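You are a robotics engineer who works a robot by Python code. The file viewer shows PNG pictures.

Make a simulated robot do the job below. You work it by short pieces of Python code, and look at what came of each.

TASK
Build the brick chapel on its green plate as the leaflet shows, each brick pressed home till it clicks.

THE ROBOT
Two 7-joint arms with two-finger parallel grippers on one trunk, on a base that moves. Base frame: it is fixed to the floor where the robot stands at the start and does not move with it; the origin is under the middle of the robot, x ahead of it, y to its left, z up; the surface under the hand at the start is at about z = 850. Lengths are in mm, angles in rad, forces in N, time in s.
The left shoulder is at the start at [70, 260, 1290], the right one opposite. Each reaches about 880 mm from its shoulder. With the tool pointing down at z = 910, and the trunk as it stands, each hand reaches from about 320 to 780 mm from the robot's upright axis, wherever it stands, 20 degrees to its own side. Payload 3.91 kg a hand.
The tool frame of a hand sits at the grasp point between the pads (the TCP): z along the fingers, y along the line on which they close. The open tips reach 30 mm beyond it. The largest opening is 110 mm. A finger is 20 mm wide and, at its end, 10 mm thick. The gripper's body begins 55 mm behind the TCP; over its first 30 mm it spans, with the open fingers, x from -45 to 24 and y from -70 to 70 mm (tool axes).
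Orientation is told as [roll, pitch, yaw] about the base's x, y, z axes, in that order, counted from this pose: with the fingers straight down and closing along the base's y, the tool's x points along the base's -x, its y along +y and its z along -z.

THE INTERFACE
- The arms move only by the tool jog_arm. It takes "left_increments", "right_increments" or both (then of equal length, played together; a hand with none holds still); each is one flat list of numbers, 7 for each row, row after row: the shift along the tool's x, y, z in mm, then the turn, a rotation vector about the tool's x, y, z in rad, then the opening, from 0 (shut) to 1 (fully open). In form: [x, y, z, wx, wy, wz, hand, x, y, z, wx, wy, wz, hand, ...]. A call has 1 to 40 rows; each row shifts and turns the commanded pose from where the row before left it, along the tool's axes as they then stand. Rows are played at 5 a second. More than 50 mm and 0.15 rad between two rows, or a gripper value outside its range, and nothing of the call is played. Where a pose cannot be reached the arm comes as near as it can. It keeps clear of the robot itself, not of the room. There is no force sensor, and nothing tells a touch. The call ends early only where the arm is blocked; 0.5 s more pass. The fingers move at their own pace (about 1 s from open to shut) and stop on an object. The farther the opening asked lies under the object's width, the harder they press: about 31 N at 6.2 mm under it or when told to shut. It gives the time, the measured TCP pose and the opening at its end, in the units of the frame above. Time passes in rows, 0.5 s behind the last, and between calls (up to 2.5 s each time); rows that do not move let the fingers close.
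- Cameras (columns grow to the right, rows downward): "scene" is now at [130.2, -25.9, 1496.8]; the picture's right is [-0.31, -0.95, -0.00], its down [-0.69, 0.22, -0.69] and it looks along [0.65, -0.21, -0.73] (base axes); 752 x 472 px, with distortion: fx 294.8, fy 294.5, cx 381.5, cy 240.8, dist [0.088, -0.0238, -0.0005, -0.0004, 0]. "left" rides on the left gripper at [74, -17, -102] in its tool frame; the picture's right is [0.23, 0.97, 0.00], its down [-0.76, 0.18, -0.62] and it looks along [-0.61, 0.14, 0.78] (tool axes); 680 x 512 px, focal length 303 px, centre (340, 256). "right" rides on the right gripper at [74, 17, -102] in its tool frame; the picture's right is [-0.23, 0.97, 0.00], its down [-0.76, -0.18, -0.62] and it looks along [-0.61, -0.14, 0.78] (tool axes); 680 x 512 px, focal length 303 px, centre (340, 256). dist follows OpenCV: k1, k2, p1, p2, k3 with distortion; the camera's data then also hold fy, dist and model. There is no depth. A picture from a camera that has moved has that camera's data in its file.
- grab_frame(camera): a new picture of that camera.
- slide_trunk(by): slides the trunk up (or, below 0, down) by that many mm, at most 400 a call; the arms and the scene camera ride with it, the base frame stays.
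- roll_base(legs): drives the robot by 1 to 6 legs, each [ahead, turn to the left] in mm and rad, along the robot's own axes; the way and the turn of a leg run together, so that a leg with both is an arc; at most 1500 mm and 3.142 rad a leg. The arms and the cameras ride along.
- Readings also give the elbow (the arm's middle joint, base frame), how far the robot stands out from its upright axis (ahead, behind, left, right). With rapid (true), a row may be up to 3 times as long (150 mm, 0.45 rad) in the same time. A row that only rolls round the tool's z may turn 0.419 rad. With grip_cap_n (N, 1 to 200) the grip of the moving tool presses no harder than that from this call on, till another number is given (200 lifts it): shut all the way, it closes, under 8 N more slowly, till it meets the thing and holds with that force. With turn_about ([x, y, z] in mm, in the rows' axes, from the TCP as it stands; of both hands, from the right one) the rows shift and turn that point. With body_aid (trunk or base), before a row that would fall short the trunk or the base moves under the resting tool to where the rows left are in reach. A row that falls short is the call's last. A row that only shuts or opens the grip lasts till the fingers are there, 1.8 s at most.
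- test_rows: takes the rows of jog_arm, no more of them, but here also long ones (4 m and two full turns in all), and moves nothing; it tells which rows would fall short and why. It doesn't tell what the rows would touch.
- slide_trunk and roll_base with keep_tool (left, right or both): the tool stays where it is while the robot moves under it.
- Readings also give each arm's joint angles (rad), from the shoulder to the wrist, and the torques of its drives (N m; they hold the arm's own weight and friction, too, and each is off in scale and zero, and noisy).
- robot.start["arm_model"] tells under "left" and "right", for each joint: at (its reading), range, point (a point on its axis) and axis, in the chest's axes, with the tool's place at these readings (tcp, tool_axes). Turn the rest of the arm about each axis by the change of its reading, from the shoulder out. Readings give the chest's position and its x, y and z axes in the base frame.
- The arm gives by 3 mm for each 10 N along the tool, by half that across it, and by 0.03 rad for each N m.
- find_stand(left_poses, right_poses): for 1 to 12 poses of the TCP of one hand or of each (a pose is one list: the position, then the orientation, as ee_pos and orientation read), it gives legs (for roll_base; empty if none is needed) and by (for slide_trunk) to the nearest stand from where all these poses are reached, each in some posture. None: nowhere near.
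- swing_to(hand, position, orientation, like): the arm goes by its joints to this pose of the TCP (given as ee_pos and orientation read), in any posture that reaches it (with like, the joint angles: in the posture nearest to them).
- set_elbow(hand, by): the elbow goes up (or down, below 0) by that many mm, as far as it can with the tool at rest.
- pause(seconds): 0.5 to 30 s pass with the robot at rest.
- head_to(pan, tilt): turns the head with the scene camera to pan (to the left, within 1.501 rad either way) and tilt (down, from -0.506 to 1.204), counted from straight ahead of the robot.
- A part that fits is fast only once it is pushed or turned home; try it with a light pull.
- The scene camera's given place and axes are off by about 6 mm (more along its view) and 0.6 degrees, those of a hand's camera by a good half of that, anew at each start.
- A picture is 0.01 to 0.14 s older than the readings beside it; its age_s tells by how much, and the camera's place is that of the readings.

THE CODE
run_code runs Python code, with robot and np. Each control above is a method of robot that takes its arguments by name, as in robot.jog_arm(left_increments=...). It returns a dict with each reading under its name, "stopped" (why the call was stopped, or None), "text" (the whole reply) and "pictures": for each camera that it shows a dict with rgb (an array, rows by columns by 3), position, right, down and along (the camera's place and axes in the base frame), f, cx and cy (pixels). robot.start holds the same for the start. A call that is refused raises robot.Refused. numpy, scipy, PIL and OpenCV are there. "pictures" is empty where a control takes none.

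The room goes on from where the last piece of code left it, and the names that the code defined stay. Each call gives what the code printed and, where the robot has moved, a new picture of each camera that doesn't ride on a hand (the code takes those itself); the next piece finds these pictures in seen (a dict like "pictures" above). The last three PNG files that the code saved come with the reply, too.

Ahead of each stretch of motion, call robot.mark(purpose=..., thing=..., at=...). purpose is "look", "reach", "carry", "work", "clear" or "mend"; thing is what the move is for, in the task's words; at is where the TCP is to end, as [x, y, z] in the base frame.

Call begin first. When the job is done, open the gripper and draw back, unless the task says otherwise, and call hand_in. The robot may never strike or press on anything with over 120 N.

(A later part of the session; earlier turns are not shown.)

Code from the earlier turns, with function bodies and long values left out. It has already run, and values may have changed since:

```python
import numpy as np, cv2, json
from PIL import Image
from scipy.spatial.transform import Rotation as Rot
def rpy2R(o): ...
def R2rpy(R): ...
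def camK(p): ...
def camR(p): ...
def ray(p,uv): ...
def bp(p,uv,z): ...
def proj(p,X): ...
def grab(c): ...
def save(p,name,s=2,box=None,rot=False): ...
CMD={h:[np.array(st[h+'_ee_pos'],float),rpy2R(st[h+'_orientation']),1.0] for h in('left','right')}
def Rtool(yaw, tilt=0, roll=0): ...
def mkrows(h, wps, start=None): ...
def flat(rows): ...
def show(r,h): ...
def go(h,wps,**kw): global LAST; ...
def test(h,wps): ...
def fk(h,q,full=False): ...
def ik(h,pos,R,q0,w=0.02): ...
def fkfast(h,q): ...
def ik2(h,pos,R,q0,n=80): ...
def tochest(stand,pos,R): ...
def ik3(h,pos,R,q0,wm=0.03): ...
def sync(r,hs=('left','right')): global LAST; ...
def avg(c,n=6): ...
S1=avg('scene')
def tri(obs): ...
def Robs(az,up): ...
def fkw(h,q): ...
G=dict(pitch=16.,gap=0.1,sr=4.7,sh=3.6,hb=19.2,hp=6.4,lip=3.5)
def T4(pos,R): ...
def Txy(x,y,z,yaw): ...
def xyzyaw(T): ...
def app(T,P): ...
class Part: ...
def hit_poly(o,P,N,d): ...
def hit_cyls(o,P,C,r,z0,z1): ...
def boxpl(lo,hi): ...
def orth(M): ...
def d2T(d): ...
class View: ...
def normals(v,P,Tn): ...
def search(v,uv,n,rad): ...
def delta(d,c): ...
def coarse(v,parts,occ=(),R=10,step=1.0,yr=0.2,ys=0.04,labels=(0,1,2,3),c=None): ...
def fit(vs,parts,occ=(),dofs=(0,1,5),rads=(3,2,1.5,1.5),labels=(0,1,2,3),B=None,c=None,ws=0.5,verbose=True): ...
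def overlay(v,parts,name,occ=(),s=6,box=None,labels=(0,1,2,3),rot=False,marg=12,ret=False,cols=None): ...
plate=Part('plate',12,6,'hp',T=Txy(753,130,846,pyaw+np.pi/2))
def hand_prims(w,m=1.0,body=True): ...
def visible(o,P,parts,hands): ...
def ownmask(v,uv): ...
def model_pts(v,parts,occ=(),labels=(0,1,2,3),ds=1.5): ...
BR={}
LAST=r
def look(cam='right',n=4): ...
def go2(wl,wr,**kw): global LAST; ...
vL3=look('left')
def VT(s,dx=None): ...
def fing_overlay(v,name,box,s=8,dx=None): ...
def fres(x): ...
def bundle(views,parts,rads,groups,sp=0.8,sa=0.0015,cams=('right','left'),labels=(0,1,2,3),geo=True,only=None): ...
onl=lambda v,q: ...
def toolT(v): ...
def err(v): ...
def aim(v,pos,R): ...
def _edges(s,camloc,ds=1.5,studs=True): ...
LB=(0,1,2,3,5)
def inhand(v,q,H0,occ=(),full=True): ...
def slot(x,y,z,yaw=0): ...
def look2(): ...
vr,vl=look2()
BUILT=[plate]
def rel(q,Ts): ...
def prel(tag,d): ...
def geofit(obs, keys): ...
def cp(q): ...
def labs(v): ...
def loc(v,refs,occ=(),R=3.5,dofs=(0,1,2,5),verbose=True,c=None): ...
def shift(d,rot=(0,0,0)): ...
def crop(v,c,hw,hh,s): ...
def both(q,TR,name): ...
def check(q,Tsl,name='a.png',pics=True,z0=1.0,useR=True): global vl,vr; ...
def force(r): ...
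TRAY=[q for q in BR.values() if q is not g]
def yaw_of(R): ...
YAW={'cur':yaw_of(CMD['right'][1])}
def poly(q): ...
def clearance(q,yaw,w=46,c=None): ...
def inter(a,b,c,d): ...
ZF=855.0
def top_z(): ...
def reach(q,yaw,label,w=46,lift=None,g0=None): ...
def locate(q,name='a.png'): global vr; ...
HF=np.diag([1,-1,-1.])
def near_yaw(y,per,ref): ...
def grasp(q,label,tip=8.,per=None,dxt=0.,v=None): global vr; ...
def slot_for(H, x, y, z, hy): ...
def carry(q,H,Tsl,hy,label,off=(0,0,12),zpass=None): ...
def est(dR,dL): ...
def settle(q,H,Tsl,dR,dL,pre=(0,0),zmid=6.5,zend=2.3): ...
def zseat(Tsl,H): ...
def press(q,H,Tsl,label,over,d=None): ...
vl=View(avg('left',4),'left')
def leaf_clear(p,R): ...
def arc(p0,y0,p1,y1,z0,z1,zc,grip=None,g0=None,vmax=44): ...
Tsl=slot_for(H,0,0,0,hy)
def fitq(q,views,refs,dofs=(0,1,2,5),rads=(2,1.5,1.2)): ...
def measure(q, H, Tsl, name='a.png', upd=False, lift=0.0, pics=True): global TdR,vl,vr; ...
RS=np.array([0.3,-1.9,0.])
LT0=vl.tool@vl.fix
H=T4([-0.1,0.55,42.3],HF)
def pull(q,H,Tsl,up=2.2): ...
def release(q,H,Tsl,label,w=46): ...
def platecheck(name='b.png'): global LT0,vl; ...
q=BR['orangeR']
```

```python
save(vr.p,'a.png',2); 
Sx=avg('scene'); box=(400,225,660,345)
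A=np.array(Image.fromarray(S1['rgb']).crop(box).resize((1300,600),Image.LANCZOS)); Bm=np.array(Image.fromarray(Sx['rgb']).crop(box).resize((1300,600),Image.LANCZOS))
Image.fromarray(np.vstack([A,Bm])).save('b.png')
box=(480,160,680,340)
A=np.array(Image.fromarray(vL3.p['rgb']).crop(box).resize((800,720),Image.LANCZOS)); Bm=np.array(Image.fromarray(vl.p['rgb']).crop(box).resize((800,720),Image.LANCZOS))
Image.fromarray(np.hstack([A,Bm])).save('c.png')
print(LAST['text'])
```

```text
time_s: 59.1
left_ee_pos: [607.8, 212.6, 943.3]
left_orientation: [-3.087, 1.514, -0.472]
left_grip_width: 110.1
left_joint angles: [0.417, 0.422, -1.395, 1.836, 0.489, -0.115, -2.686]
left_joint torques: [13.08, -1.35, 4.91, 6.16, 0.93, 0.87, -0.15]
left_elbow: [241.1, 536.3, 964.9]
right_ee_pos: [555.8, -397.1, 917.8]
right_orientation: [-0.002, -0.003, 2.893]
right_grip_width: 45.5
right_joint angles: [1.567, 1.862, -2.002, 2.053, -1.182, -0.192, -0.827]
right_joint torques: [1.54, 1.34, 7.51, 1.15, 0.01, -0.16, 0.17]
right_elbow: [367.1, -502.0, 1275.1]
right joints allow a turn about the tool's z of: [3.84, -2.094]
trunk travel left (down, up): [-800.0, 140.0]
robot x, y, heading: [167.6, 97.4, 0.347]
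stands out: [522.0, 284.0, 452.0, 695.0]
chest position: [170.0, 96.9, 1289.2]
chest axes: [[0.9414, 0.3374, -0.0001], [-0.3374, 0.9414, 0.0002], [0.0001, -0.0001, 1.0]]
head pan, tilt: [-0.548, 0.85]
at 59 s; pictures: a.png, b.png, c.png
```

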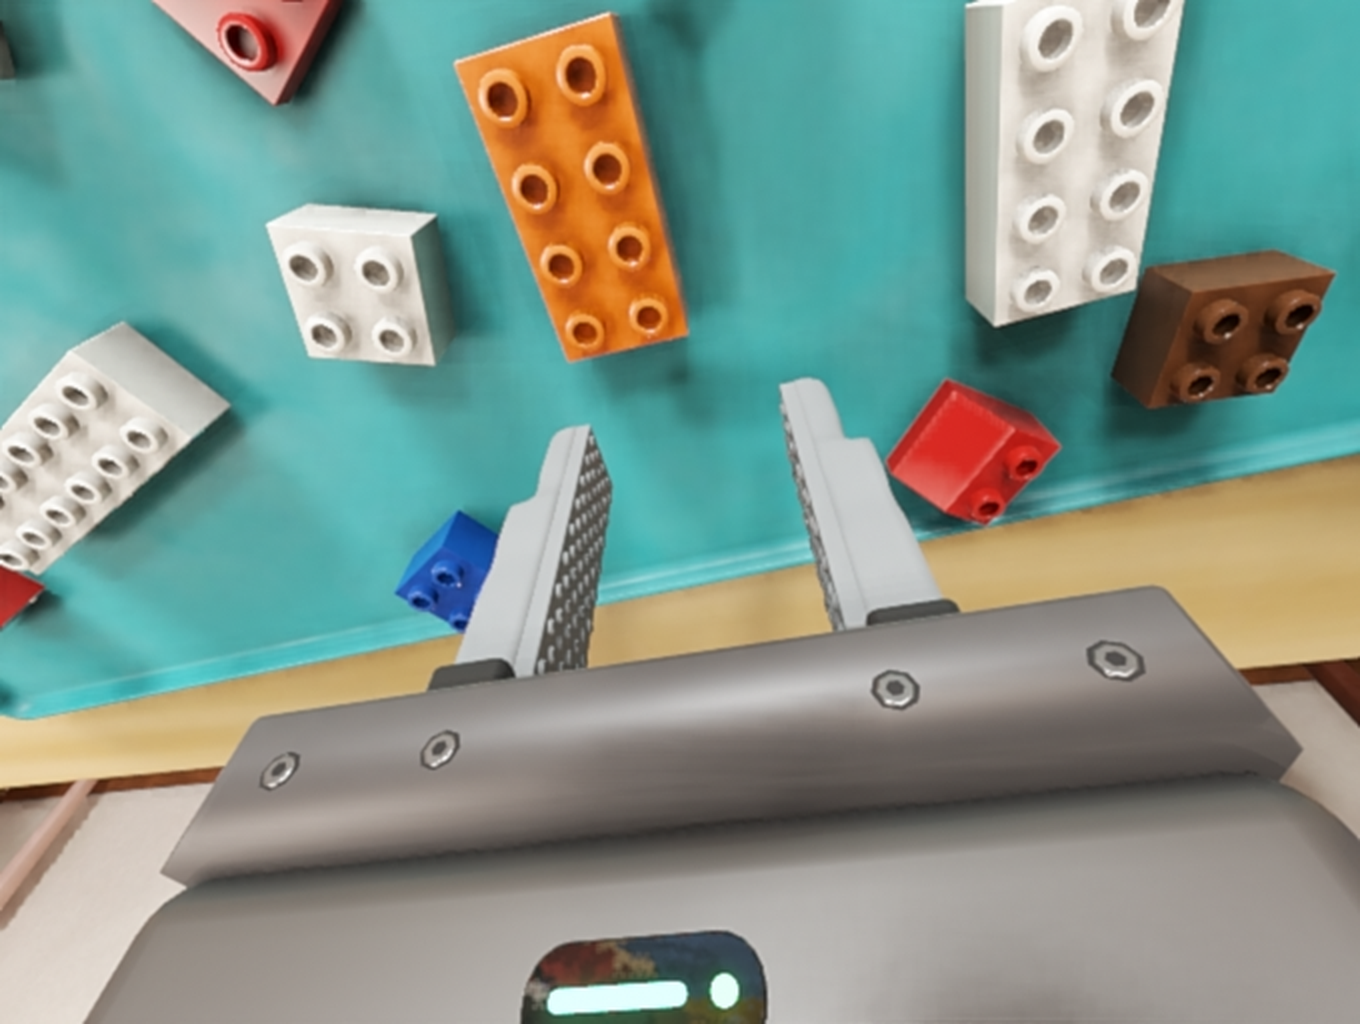

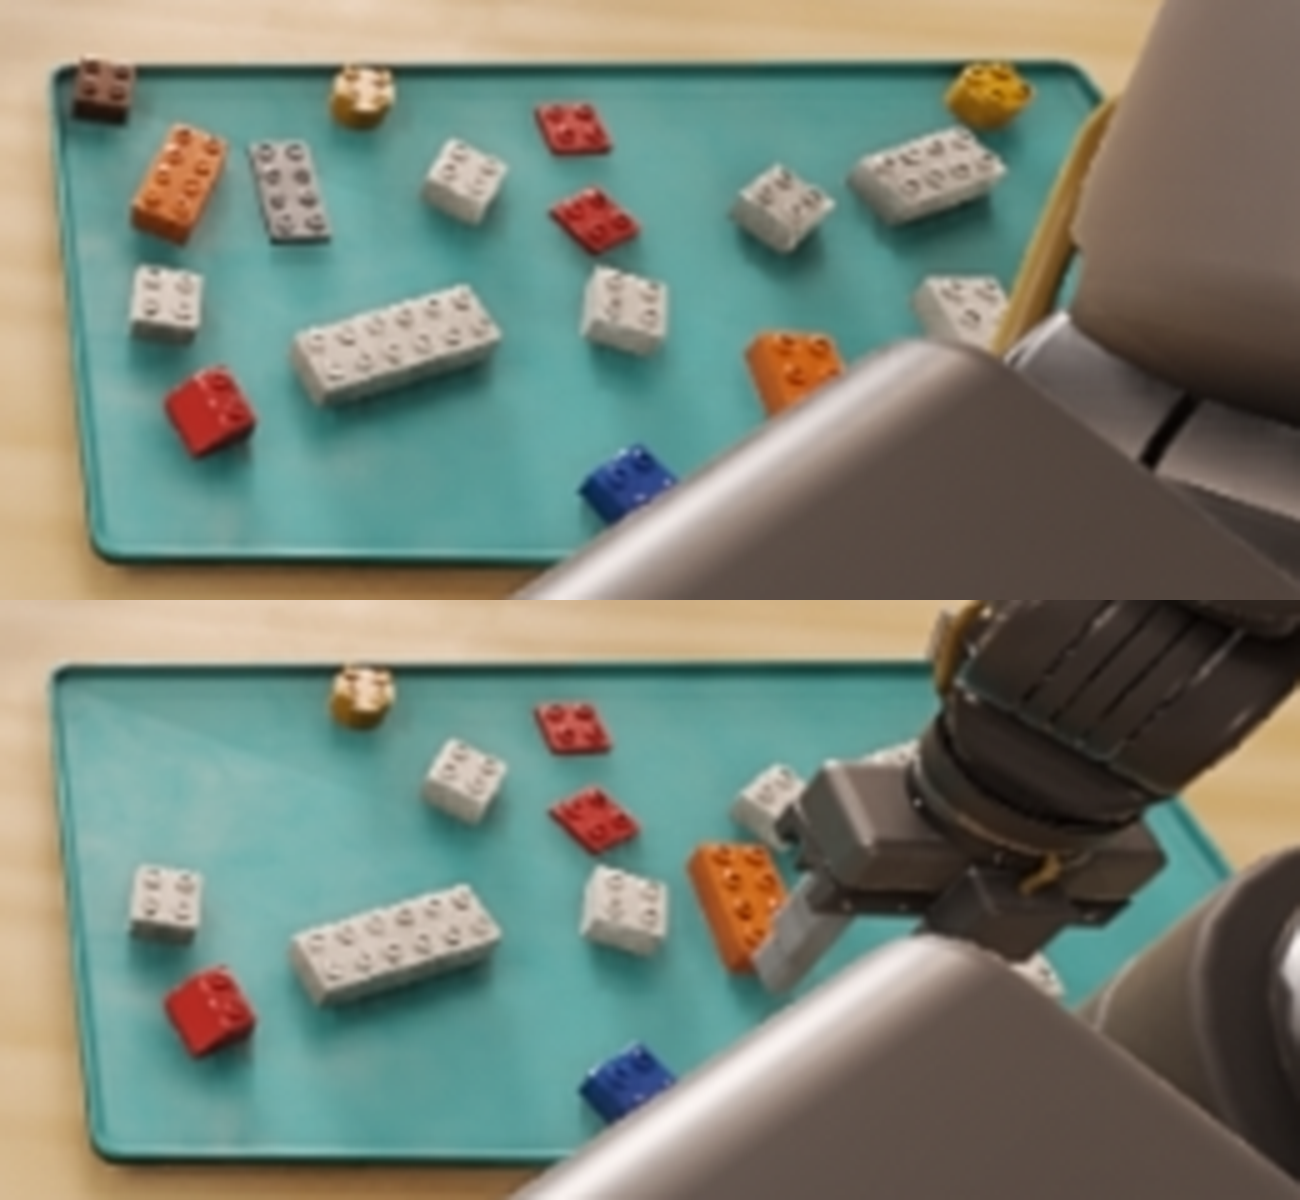

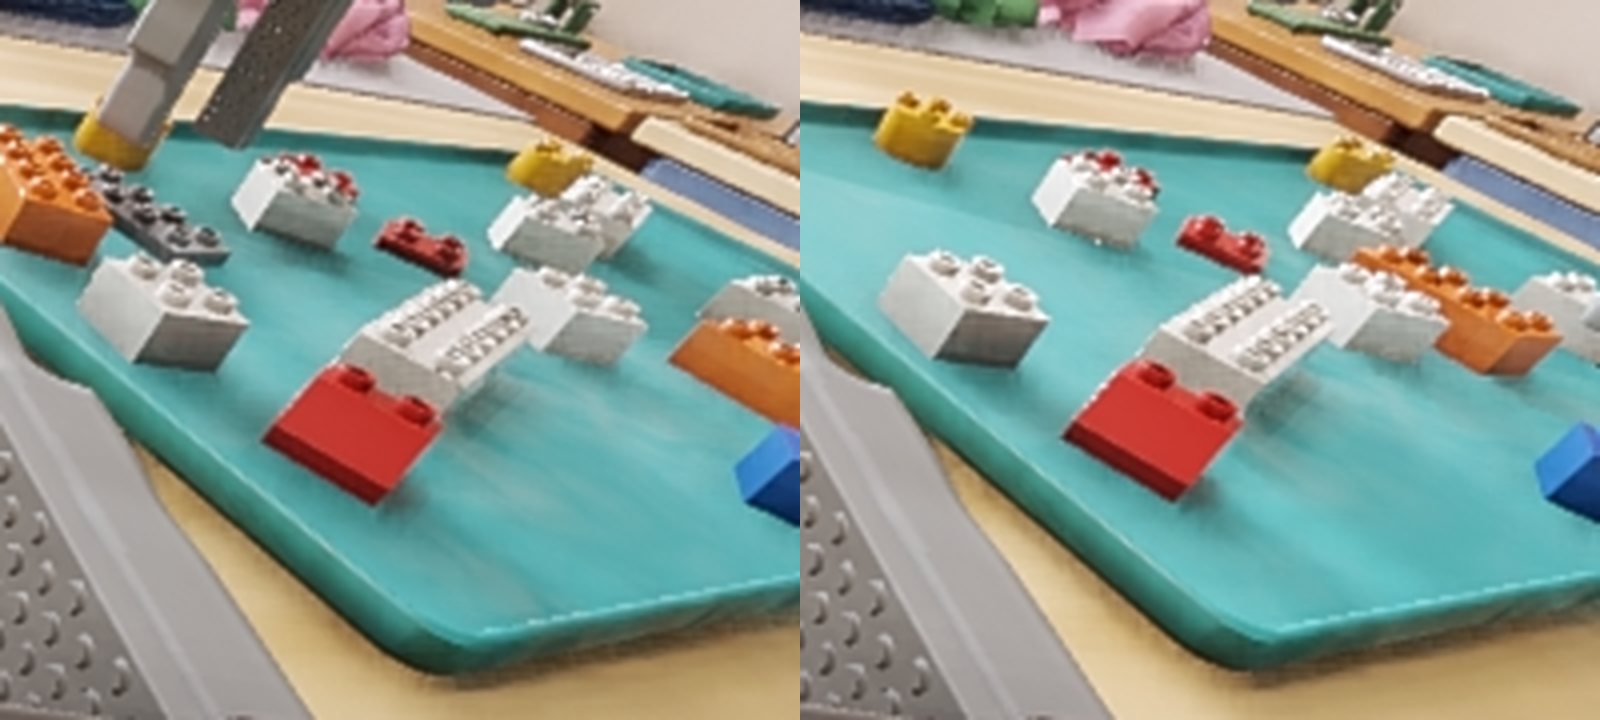

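```python
def quality(v,q,occ):
    P,Tn,L,I=model_pts(v,[q],occ,(0,1,2,3,5)); uv,n=normals(v,P,Tn); off,w=search(v,uv,n,1.5); return float((w*(np.abs(off)<0.7)).mean()) if len(P) else 0
c=vr.bp([[577/2,200/2]],ZF+19.1)[0]; q.T=Txy(c[0],c[1],ZF,2.89); occ=[o for o in TRAY if o is not q]
coarse(vr,[q],occ,R=8,step=.7,yr=0.09,ys=0.03,labels=LB); fit(vr,[q],occ,labels=LB); print(quality(vr,q,occ),clearance(q,xyzyaw(q.T)[3]),clearance(q,xyzyaw(q.T)[3],w=42))
for k in('white22c','white24near','brownR','slopeR','blue','white26'):
    o=BR[k]; T=o.T.copy(); coarse(vr,[o],TRAY,R=4,step=.7,yr=0.03,ys=0.03,labels=LB); fit(vr,[o],TRAY,labels=LB,verbose=False); print(k,o.T[:3,3]-T[:3,3],'%.3f'%(xyzyaw(o.T)[3]-xyzyaw(T)[3]),'q %.2f'%quality(vr,o,TRAY))
overlay(vr,TRAY,'a.png',s=2,box=(0,0,680,340))
```

```text
fit orangeR xyz [ 610.08 -399.79  855.  ] yaw 2.9009 n 433 w 184 rms 0.27 sd [0.02 0.02 0.03]
0.7767623066902161 ((7.8, 'white22c'), 112.1) ((9.8, 'white22c'), 112.2)
white22c [ 0.34 -2.6   0.  ] -0.004 q 0.69
white24near [ 0.66 -2.45  0.  ] 0.001 q 0.79
brownR [ 0.57 -3.03  0.  ] 0.002 q 0.54
slopeR [ 0.16 -1.96  0.  ] -0.050 q 0.70
blue [ 0.42 -2.88  0.  ] -0.004 q 0.67
white26 [ 0.32 -2.99  0.  ] -0.000 q 0.77
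at 59 s; pictures: a.png
```

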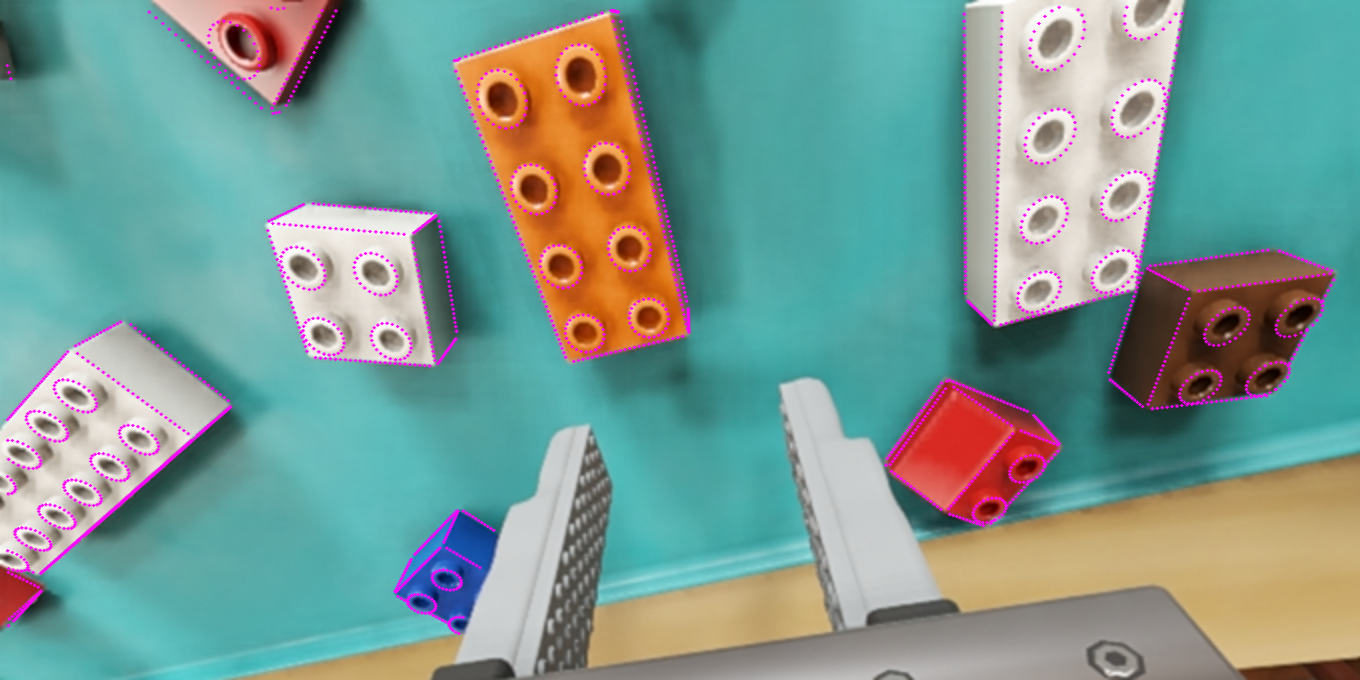

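```python
def locate(q,name='a.png'):
    global vr
    vr=look(); occ=[o for o in TRAY if o is not q]; T0=q.T.copy()
    coarse(vr,[q],occ,R=6,step=.7,yr=0.09,ys=0.03,labels=LB); fit(vr,[q],occ,rads=(2,1.5,1.2),labels=LB,verbose=False)
    fit(vr,[q],occ,dofs=(0,1,2,5),rads=(1.5,1.2),labels=LB); Q=quality(vr,q,occ); print('moved',q.T[:3,3]-T0[:3,3],'quality %.2f'%Q)
    overlay(vr,[q],name,occ,s=4,marg=60)
    return Q
p=np.r_[q.T[:2,3],CMD['right'][0][2]-2]
robot.mark(purpose='reach',thing='orange 2x4 brick',at=[*p[:2],ZF+38])
r=go('right',[(p,Rtool(2.90),None,19)]); YAW['cur']=2.90
Q=locate(q)
```

```text
right t 60.2 pos [609.9, -400.1, 917.2] ori [-0.002, -0.005, 2.898] w 45.5 stopped None | meas-cmd [-0.18 -0.31  0.6 ] [0.0031, 0.0044, -0.002]
tool(cam)-cmd [-0.94 -0.62  0.75] [0.0035, 0.0033, -0.0005]
fit orangeR xyz [ 609.34 -399.52  855.43] yaw 2.8987 n 460 w 220 rms 0.24 sd [0.07 0.04 0.14 0.03]
moved [-0.74  0.27  0.43] quality 0.88
at 60 s; pictures: scene, a.png
```

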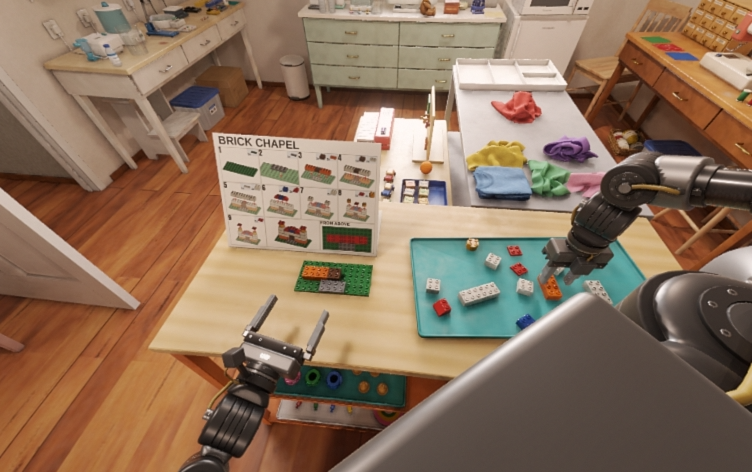

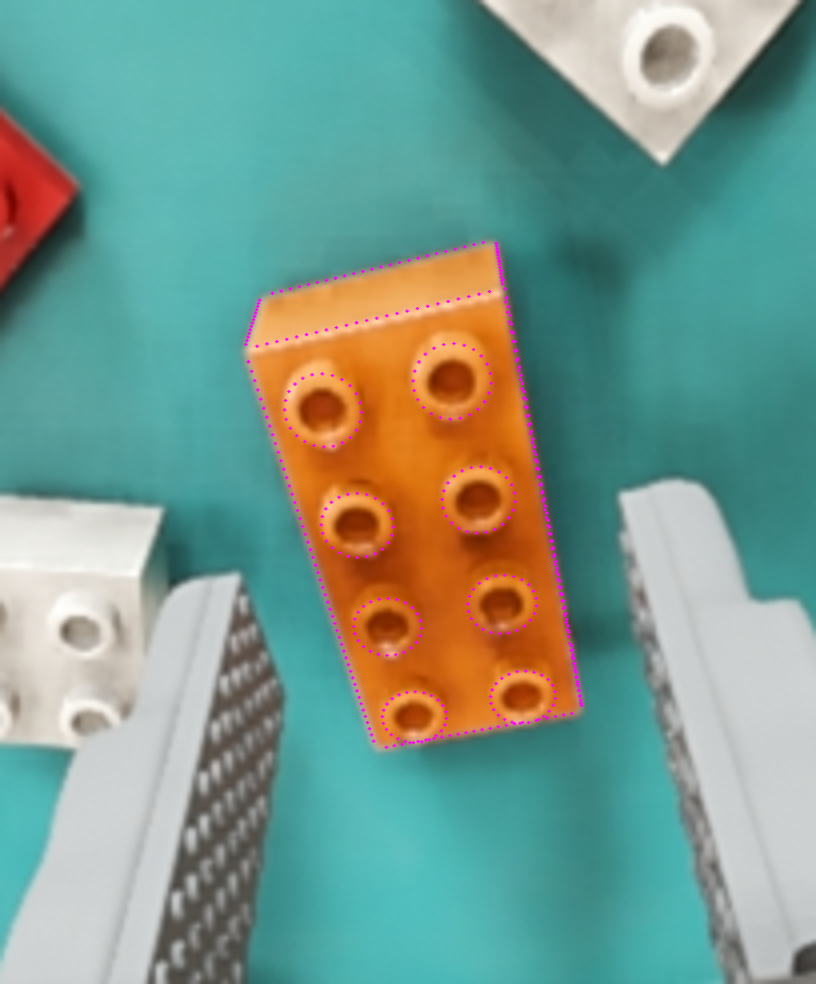

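```python
def move_model(Td):
    global LT0
    for x in BUILT: x.T=Td@x.T
    LT0=Td@LT0
move_model(T4([1.6,-1.2,0],np.eye(3))); RS=np.zeros(3); FF=np.array([-0.5,-0.3,0]); FR=np.array([0.002,-0.001,0])
def settle(q,H,Tsl,d,pre=(0,0),zmid=6.5,zend=2.0):
    p1,R=shift([-d[0]+pre[0],-d[1]+pre[1],zmid-d[2]],[0,0,-d[5]]); p2,_=shift([-d[0],-d[1],zmid-1.2-d[2]]); p3,_=shift([-d[0],-d[1],zend-d[2]])
    r=go('right',[(p1,R,None,4),(p2,R,None,4),(p3,R,None,1.7)])
    return measure(q,H,Tsl)
H=grasp(q,'orange 2x4 brick',8.)
assert 29<LAST['right_grip_width']<33
platecheck(); hy=xyzyaw(plate.T)[3]
Tsl=slot_for(H,-48,0,0,hy)
carry(q,H,Tsl,hy,'orange 2x4 brick',(-4.5,-1.5,13))
d,d0,H2=measure(q,H,Tsl,upd=True)
```

```text
right t 62.0 pos [611.2, -399.3, 893.5] ori [0.004, 0.003, 2.9] w 30.6 stopped None | meas-cmd [1.04 0.08 0.82] [-0.0011, 0.0014, 0.0008]
tool(cam)-cmd [ 0.51 -1.05 -0.66] [-0.0022, -0.0008, 0.0016]
in hand [-0.91  0.63 36.78] rot [-0.0, -0.0, 0.0018] rms 0.25
loc left shift [-0.01  0.11  0.01] rot [0.  0.  0.4] rms 0.25
plate drift (left cam) [1.39 2.59 0.39]
bow 0 leaflet clearance 51 rows 20
right t 67.0 pos [737.5, 72.5, 907.0] ori [0.004, 0.001, 1.277] w 30.6 stopped None | meas-cmd [ 0.45 -0.51  0.88] [0.0022, 0.0031, -0.0009]
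tool(cam)-cmd [-0.48 -1.06  0.96] [0.0008, 0.0028, -0.0003]
loc right shift [-0.73  0.28 -0.22] rot [3.5 2.6 4.3] rms 0.23
by hand  d(left,front,up) -5.32 -2.10 14.34  rot mrad -0.3 4.8 -4.6
loc left shift [-0.41 -0.09  0.28] rot [0.  0.  0.1] rms 0.24
R only   d(left,front,up) -5.05 -2.13 14.41  rot mrad -0.3 4.8 -5.8
both     d(left,front,up) -5.09 -2.12 14.35  rot mrad -0.3 4.8 -5.4
H [-1.13  0.61 36.77]  plate lift -0.4  tool z over seat 51.12
at 67 s; pictures: scene, b.png, a.png
```

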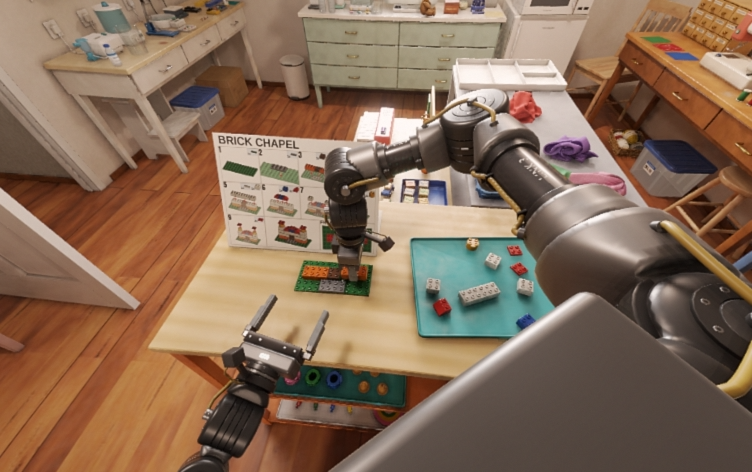

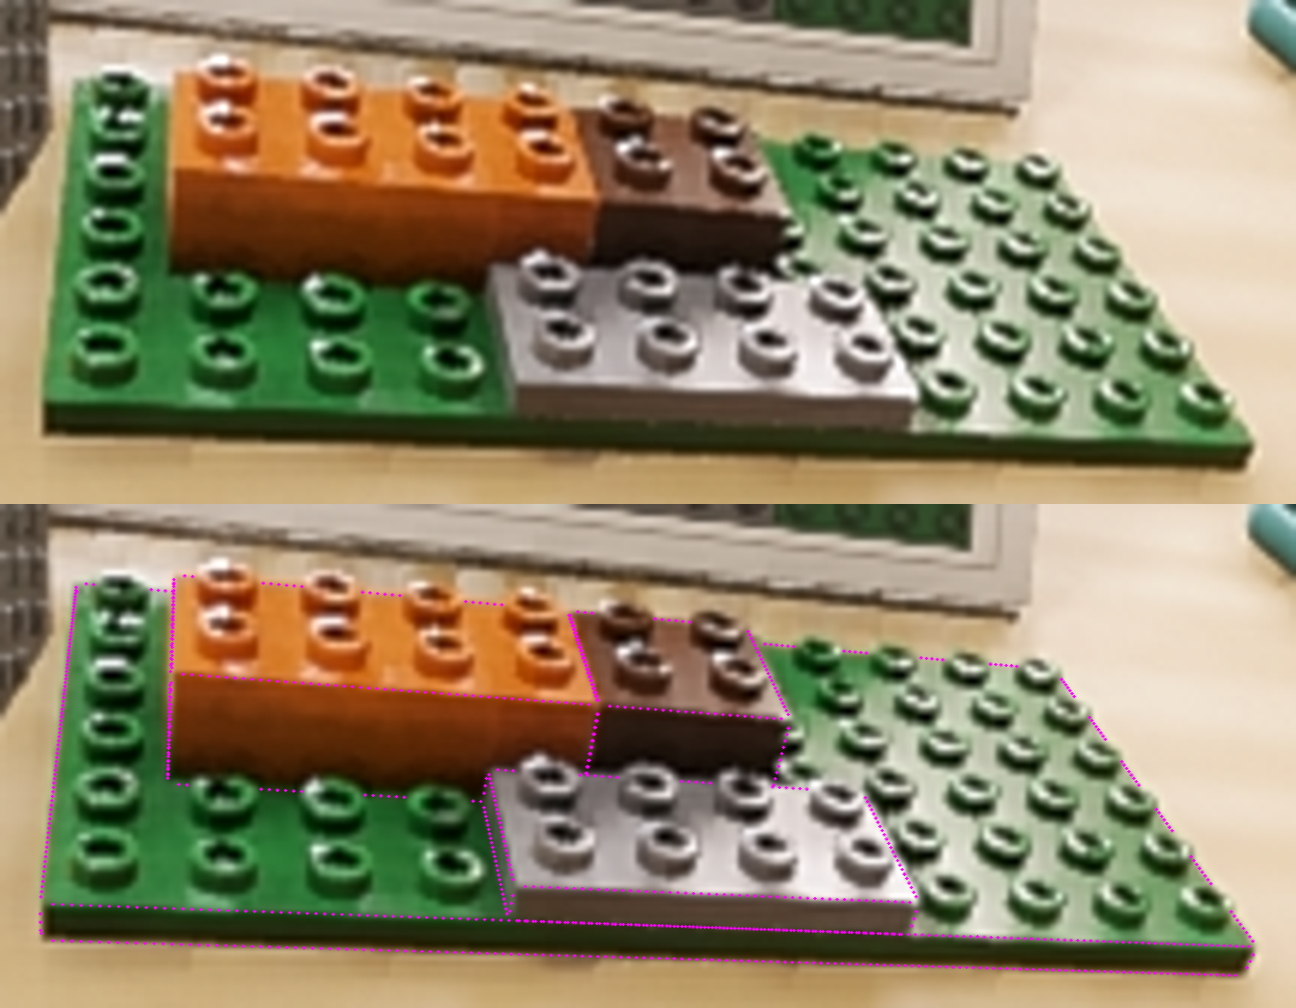

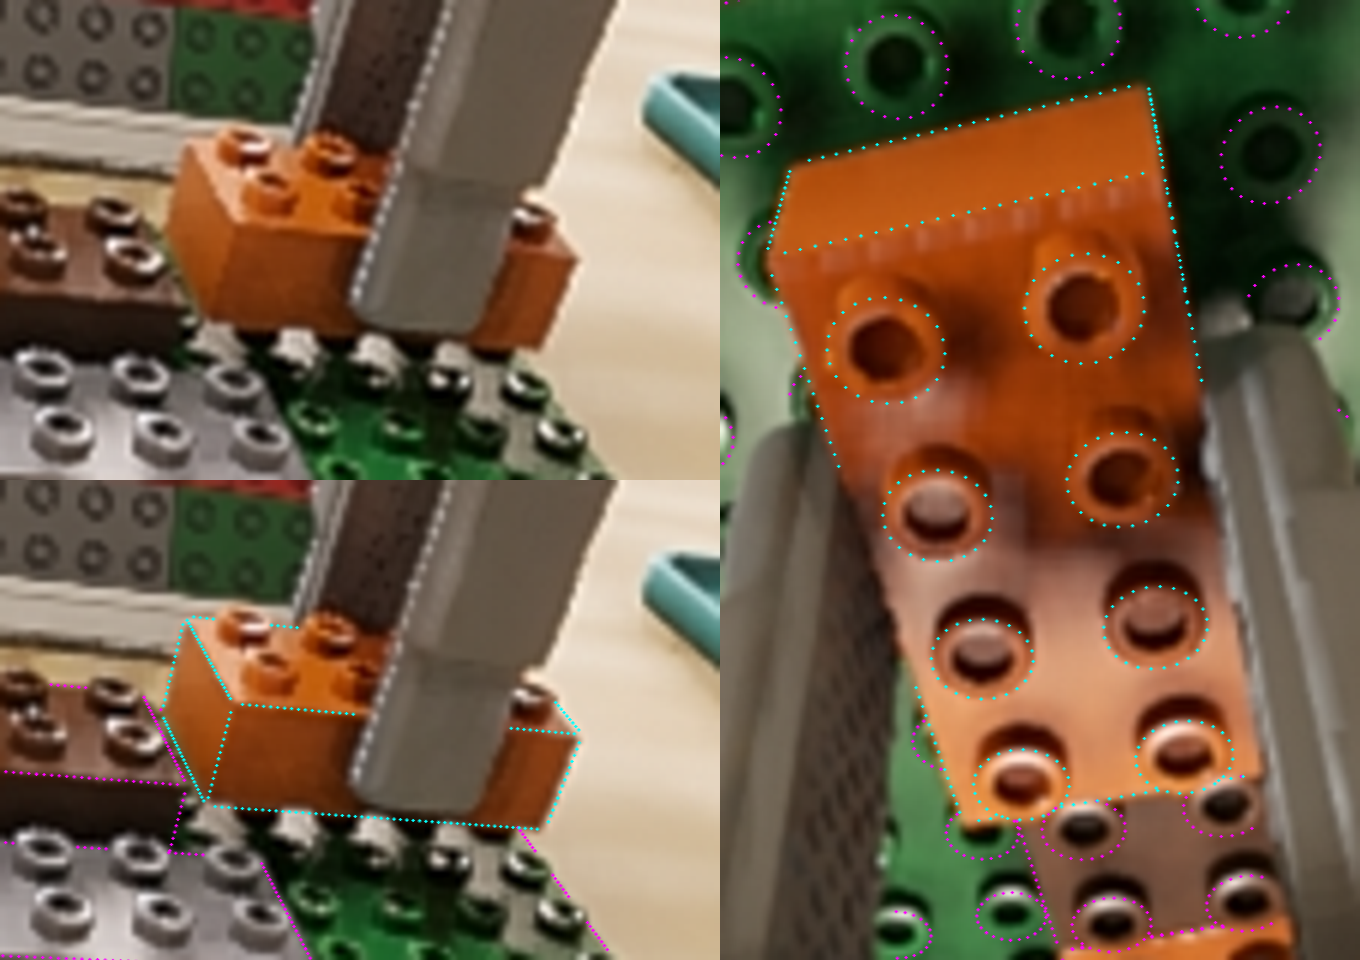

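```python
def press(q,H,Tsl,label,over,name='b.png'):
    p=CMD['right'][0].copy(); p[2]=zseat(Tsl,H)-over
    robot.mark(purpose='work',thing=label,at=[*p[:2],zseat(Tsl,H)])
    r=go('right',[(p,None,None,3.0)]); print(r['right_joint torques'][:4],force(r)[:3])
    return measure(q,H,Tsl,name)
def pull(q,H,Tsl,up=2.0,name='c.png'):
    p=CMD['right'][0].copy(); p[2]=zseat(Tsl,H)+up
    r=go('right',[(p,None,None,6.0)])
    return measure(q,H,Tsl,name,lift=up)
def seat(q,H,Tsl,d,label,over,pre=(0,0),zmid=6.5):
    print('--- settle'); d,d0,_=settle(q,H,Tsl,d,pre,zmid)
    if not(abs(d0[0])<0.9 and abs(d0[1])<0.9 and 0.5<d0[2]<4.5): print('NOT SETTLED'); return d,d0,False
    print('--- press'); d,d0,_=press(q,H,Tsl,label,over)
    if not(d0[2]<1.0): print('NOT HOME'); return d,d0,False
    print('--- pull'); d,d0,_=pull(q,H,Tsl)
    return d,d0,d0[2]<1.1
H=H2
d,d0,ok=seat(q,H,Tsl,d,'orange 2x4 brick',13.,pre=(-0.6,-0.5),zmid=7.0); print(ok)
```

```text
--- settle
right t 68.8 pos [737.5, 77.5, 897.8] ori [0.0, 0.005, 1.285] w 30.6 stopped None | meas-cmd [ 1.   -1.    4.03] [-0.0028, 0.0004, 0.0017]
tool(cam)-cmd [ 0.54 -0.86  3.8 ] [-0.002, 0.0008, -0.0008]
loc right shift [0.62 0.71 1.12] rot [9.8 2.9 5.5] rms 0.22
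by hand  d(left,front,up) -0.36 0.18 3.76  rot mrad -4.9 12.9 -1.7
loc left shift [ 0.49  1.07 -0.17] rot [0.  0.  2.2] rms 0.22
R only   d(left,front,up) -0.45 0.22 4.10  rot mrad -5.0 12.9 1.0
both     d(left,front,up) -0.31 0.16 3.79  rot mrad -4.9 12.9 -0.2
H [-1.17  0.6  36.73]  plate lift 0.7  tool z over seat 40.54
--- press
right t 70.2 pos [737.9, 78.5, 893.2] ori [-0.005, 0.001, 1.283] w 30.6 stopped None | meas-cmd [ 1.4 -0.  13.1] [-0.0004, -0.0055, -0.0003]
[8.74, -1.84, 2.06, 0.06] [ 0.46 -0.    0.24]
tool(cam)-cmd [ 0.45  0.39 13.52] [-0.0004, -0.0058, -0.0014]
loc right shift [0.67 2.01 0.64] rot [10.3  1.6  5.7] rms 0.22
by hand  d(left,front,up) -0.34 0.06 0.34  rot mrad -9.7 10.3 -2.5
loc left shift [ 2.16  1.17 -0.99] rot [0.  0.  2.4] rms 0.22
R only   d(left,front,up) -0.36 -0.01 0.64  rot mrad -9.7 10.3 -2.6
both     d(left,front,up) -0.17 -0.06 0.27  rot mrad -9.7 10.3 -3.3
H [-1.3   0.49 36.83]  plate lift 0.2  tool z over seat 37.12
--- pull
right t 71.2 pos [736.9, 79.8, 894.3] ori [0.002, 0.007, 1.284] w 30.6 stopped None | meas-cmd [ 0.4  1.3 -0.8] [-0.0041, 0.0029, 0.0007]
tool(cam)-cmd [-0.86  2.1  -0.41] [-0.0029, 0.004, 0.0004]
loc right shift [-1.21  3.63 -0.55] rot [ 7.5 13.1  7.8] rms 0.22
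by hand  d(left,front,up) -0.33 0.03 0.30  rot mrad -11.3 9.6 -2.9
loc left shift [-0.78  2.02 -0.67] rot [0.  0.  7.7] rms 0.22
R only   d(left,front,up) -0.38 -0.04 0.65  rot mrad -11.3 9.6 -2.7
both     d(left,front,up) -0.23 -0.07 0.38  rot mrad -11.3 9.6 -2.9
H [-1.23  0.51 36.69]  plate lift 1.3  tool z over seat 37.08
True
at 71 s; pictures: scene, a.png, b.png, c.png
```

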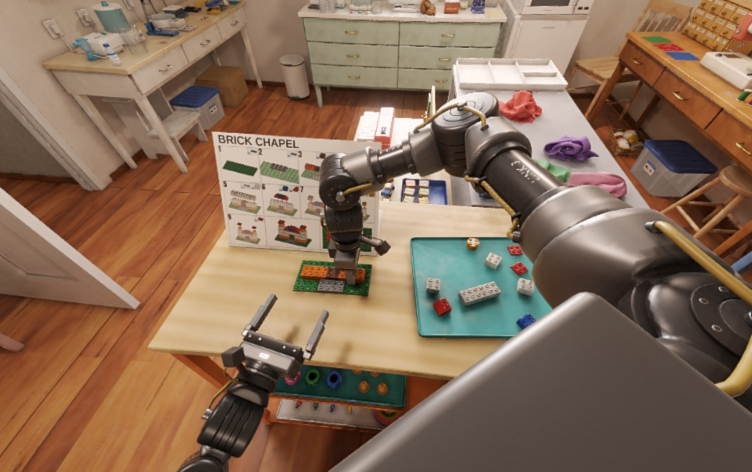

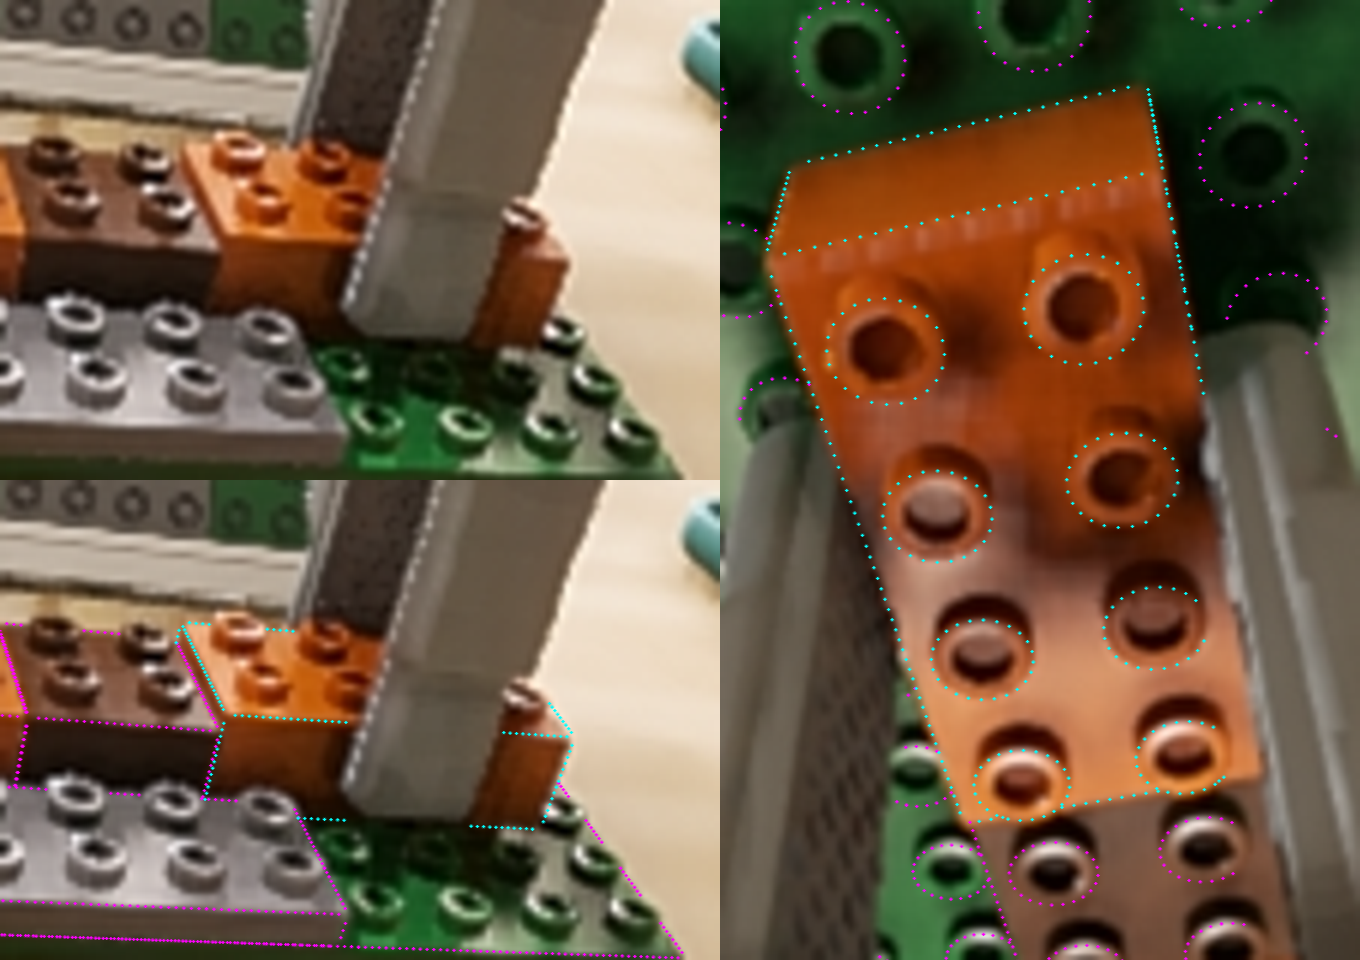

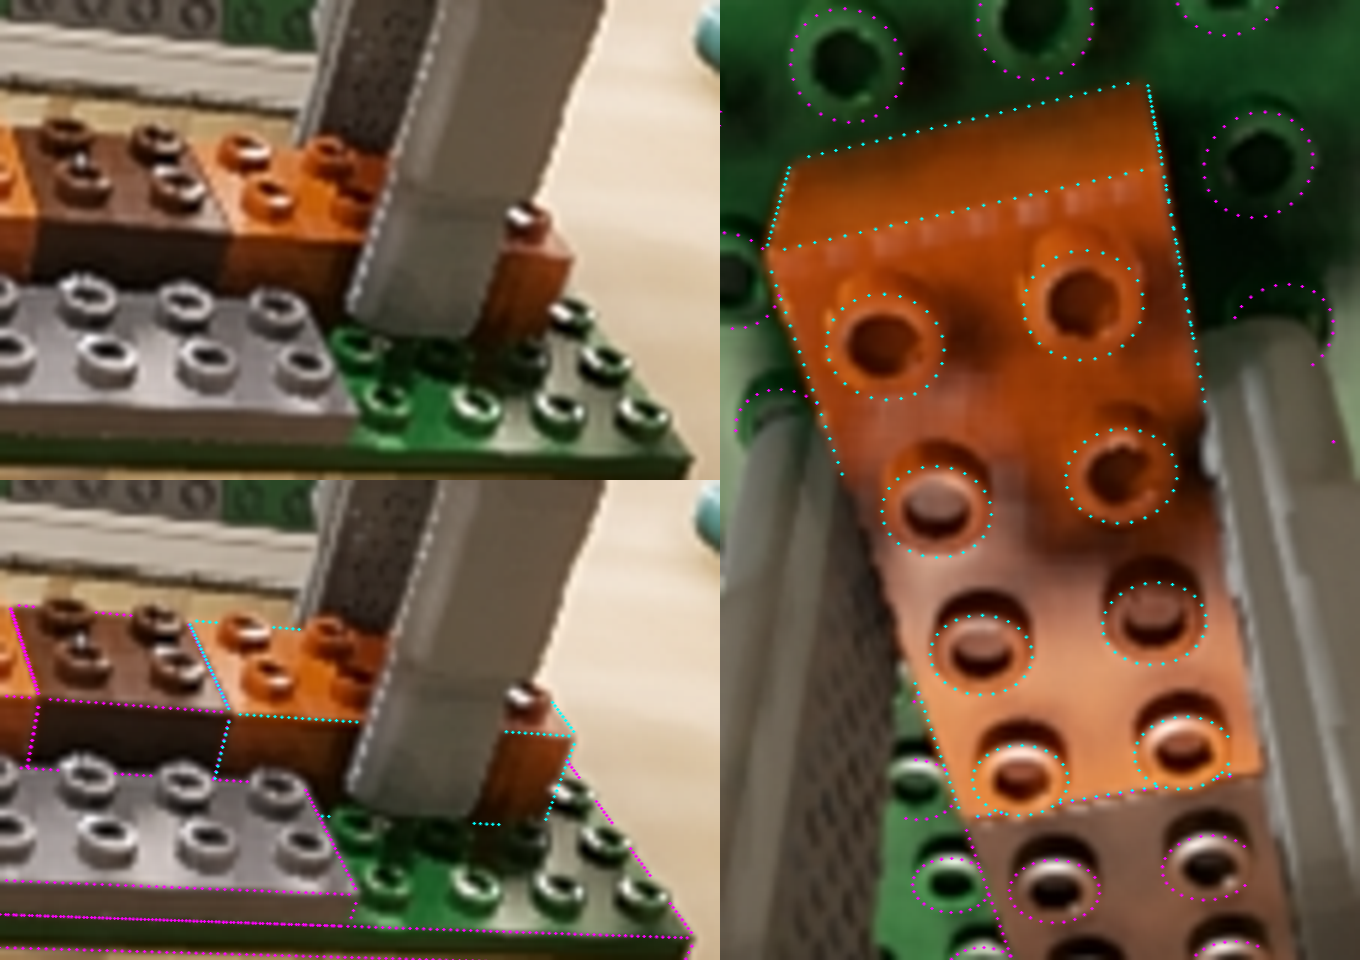

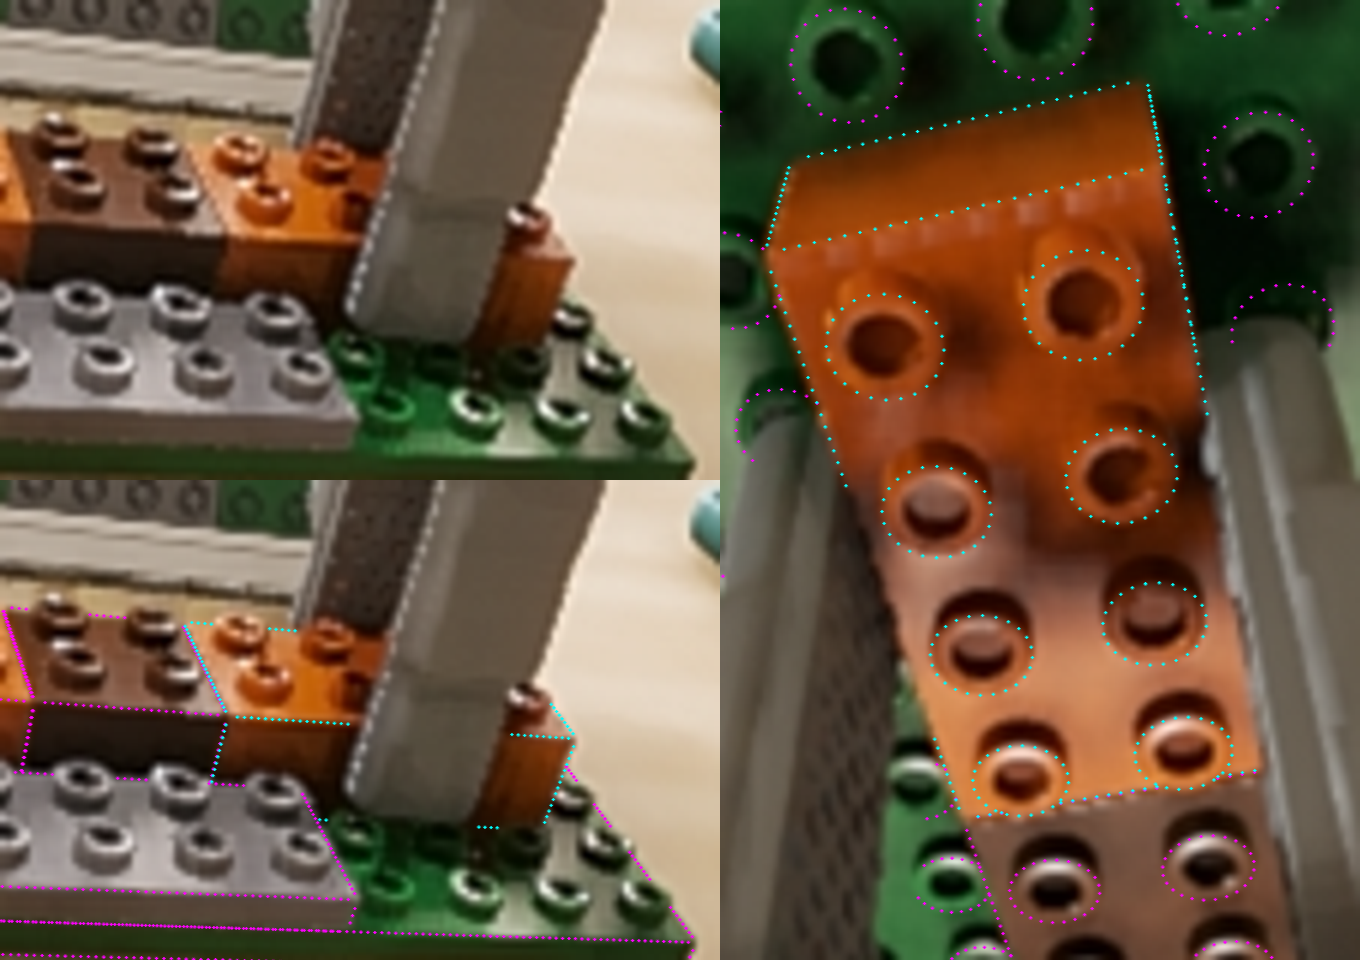

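```python
G['hb']=19.2
def release(q,H,Tsl,label,w=46):
    global LT0
    p=CMD['right'][0].copy(); p[2]=zseat(Tsl,H)-0.3
    q.T=Tsl.copy(); BUILT.append(q) if q not in BUILT else None
    up=p.copy(); up[2]=max(q.T[2,3]+q.h+G['sh'],top_z()-12)+30+8
    robot.mark(purpose='clear',thing=label,at=up.tolist())
    r=go('right',[(p,None,None,3),(None,None,w/110,5,1),(up,None,None,14)])
    c=Tsl[:3,3]; dxy=(app(TdR,c)-c)*[0.8,0.8,0]; dy=0.7*(Rot.from_matrix(TdR[:3,:3]).as_rotvec()[2]-0.002)
    Lk=LT0.copy(); move_model(delta(np.r_[dxy,0,0,dy],c.copy())); LT0=Lk
    print('plate now',xyzyaw(plate.T).round(4).tolist())
def platecheck(name='b.png'):
    global vl,LT0
    vl=View(avg('left',4),'left'); vl.fix=np.linalg.inv(vl.tool)@LT0; loc(vl,BUILT,R=3.5); LT0=vl.tool@vl.fix
    Td=vl.tool@vL3.fix@np.linalg.inv(LT0); print('left cam minus model',app(Td,plate.T[:3,3])-plate.T[:3,3],'quality',{x.name:round(quality(vl,x,BUILT),2) for x in BUILT[-3:]})
    uv=vl.proj(np.vstack([app(x.T,[[a,b,c] for a in(-x.half()[0],x.half()[0]) for b in(-x.half()[1],x.half()[1]) for c in(0,x.h+5)]) for x in BUILT]))
    box=(int(uv[:,0].min())-6,int(uv[:,1].min())-6,int(uv[:,0].max())+6,int(uv[:,1].max())+6)
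    A=overlay(vl,BUILT,'',s=5.5,box=box,labels=(0,1,2),ret=True); A0=np.array(Image.fromarray(vl.p['rgb']).crop(box).resize((A.shape[1],A.shape[0]),Image.LANCZOS))
    Image.fromarray(np.vstack([A0,A])).save(name)
def pull(q,H,Tsl,up=2.6,name='c.png'):
    p=CMD['right'][0].copy(); p[2]=zseat(Tsl,H)+up
    r=go('right',[(p,None,None,6.0)])
    return measure(q,H,Tsl,name,lift=up-0.4)
release(q,H,Tsl,'orange 2x4 brick')
q=BR['white24near']; print(clearance(q,2.95)); Q=reach(q,near_yaw(xyzyaw(q.T)[3],np.pi,2.9),'white 2x4 brick'); print(LAST['right_joint angles'])
platecheck()
```

```text
right t 72.6 pos [736.2, 78.1, 919.7] ori [0.003, 0.004, 1.284] w 46.8 stopped None | meas-cmd [-0.3  -0.4   1.67] [-0.001, 0.003, 0.0007]
plate now [749.2204, 127.2728, 850.1343, 1.2801]
((26.3, 'brownR'), 94.1)
bow 0 leaflet clearance 62 rows 21
right t 77.2 pos [571.9, -498.5, 919.3] ori [-0.004, 0.001, 2.95] w 46.8 stopped None | meas-cmd [ 0.89 -1.69  0.7 ] [0.0037, -0.0017, -0.0046]
tool(cam)-cmd [-0.02 -1.11 -0.88] [0.0024, -0.0008, -0.0069]
fit white24near xyz [ 571.6  -496.29  854.45] yaw -0.1918 n 461 w 187 rms 0.27 sd [0.09 0.04 0.18 0.04]
moved [ 0.59  0.52 -0.55] quality 0.77
[1.51, 1.89, -1.951, 1.695, -1.131, -0.03, -1.241]
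loc left shift [ 0.82 -0.92  0.03] rot [ 0.   0.  -0.6] rms 0.24
left cam minus model [1.53 1.53 0.02] quality {'orangeL': 0.78, 'brownL': 0.75, 'orangeR': 0.71}
at 77 s; pictures: scene, a.png, b.png
```

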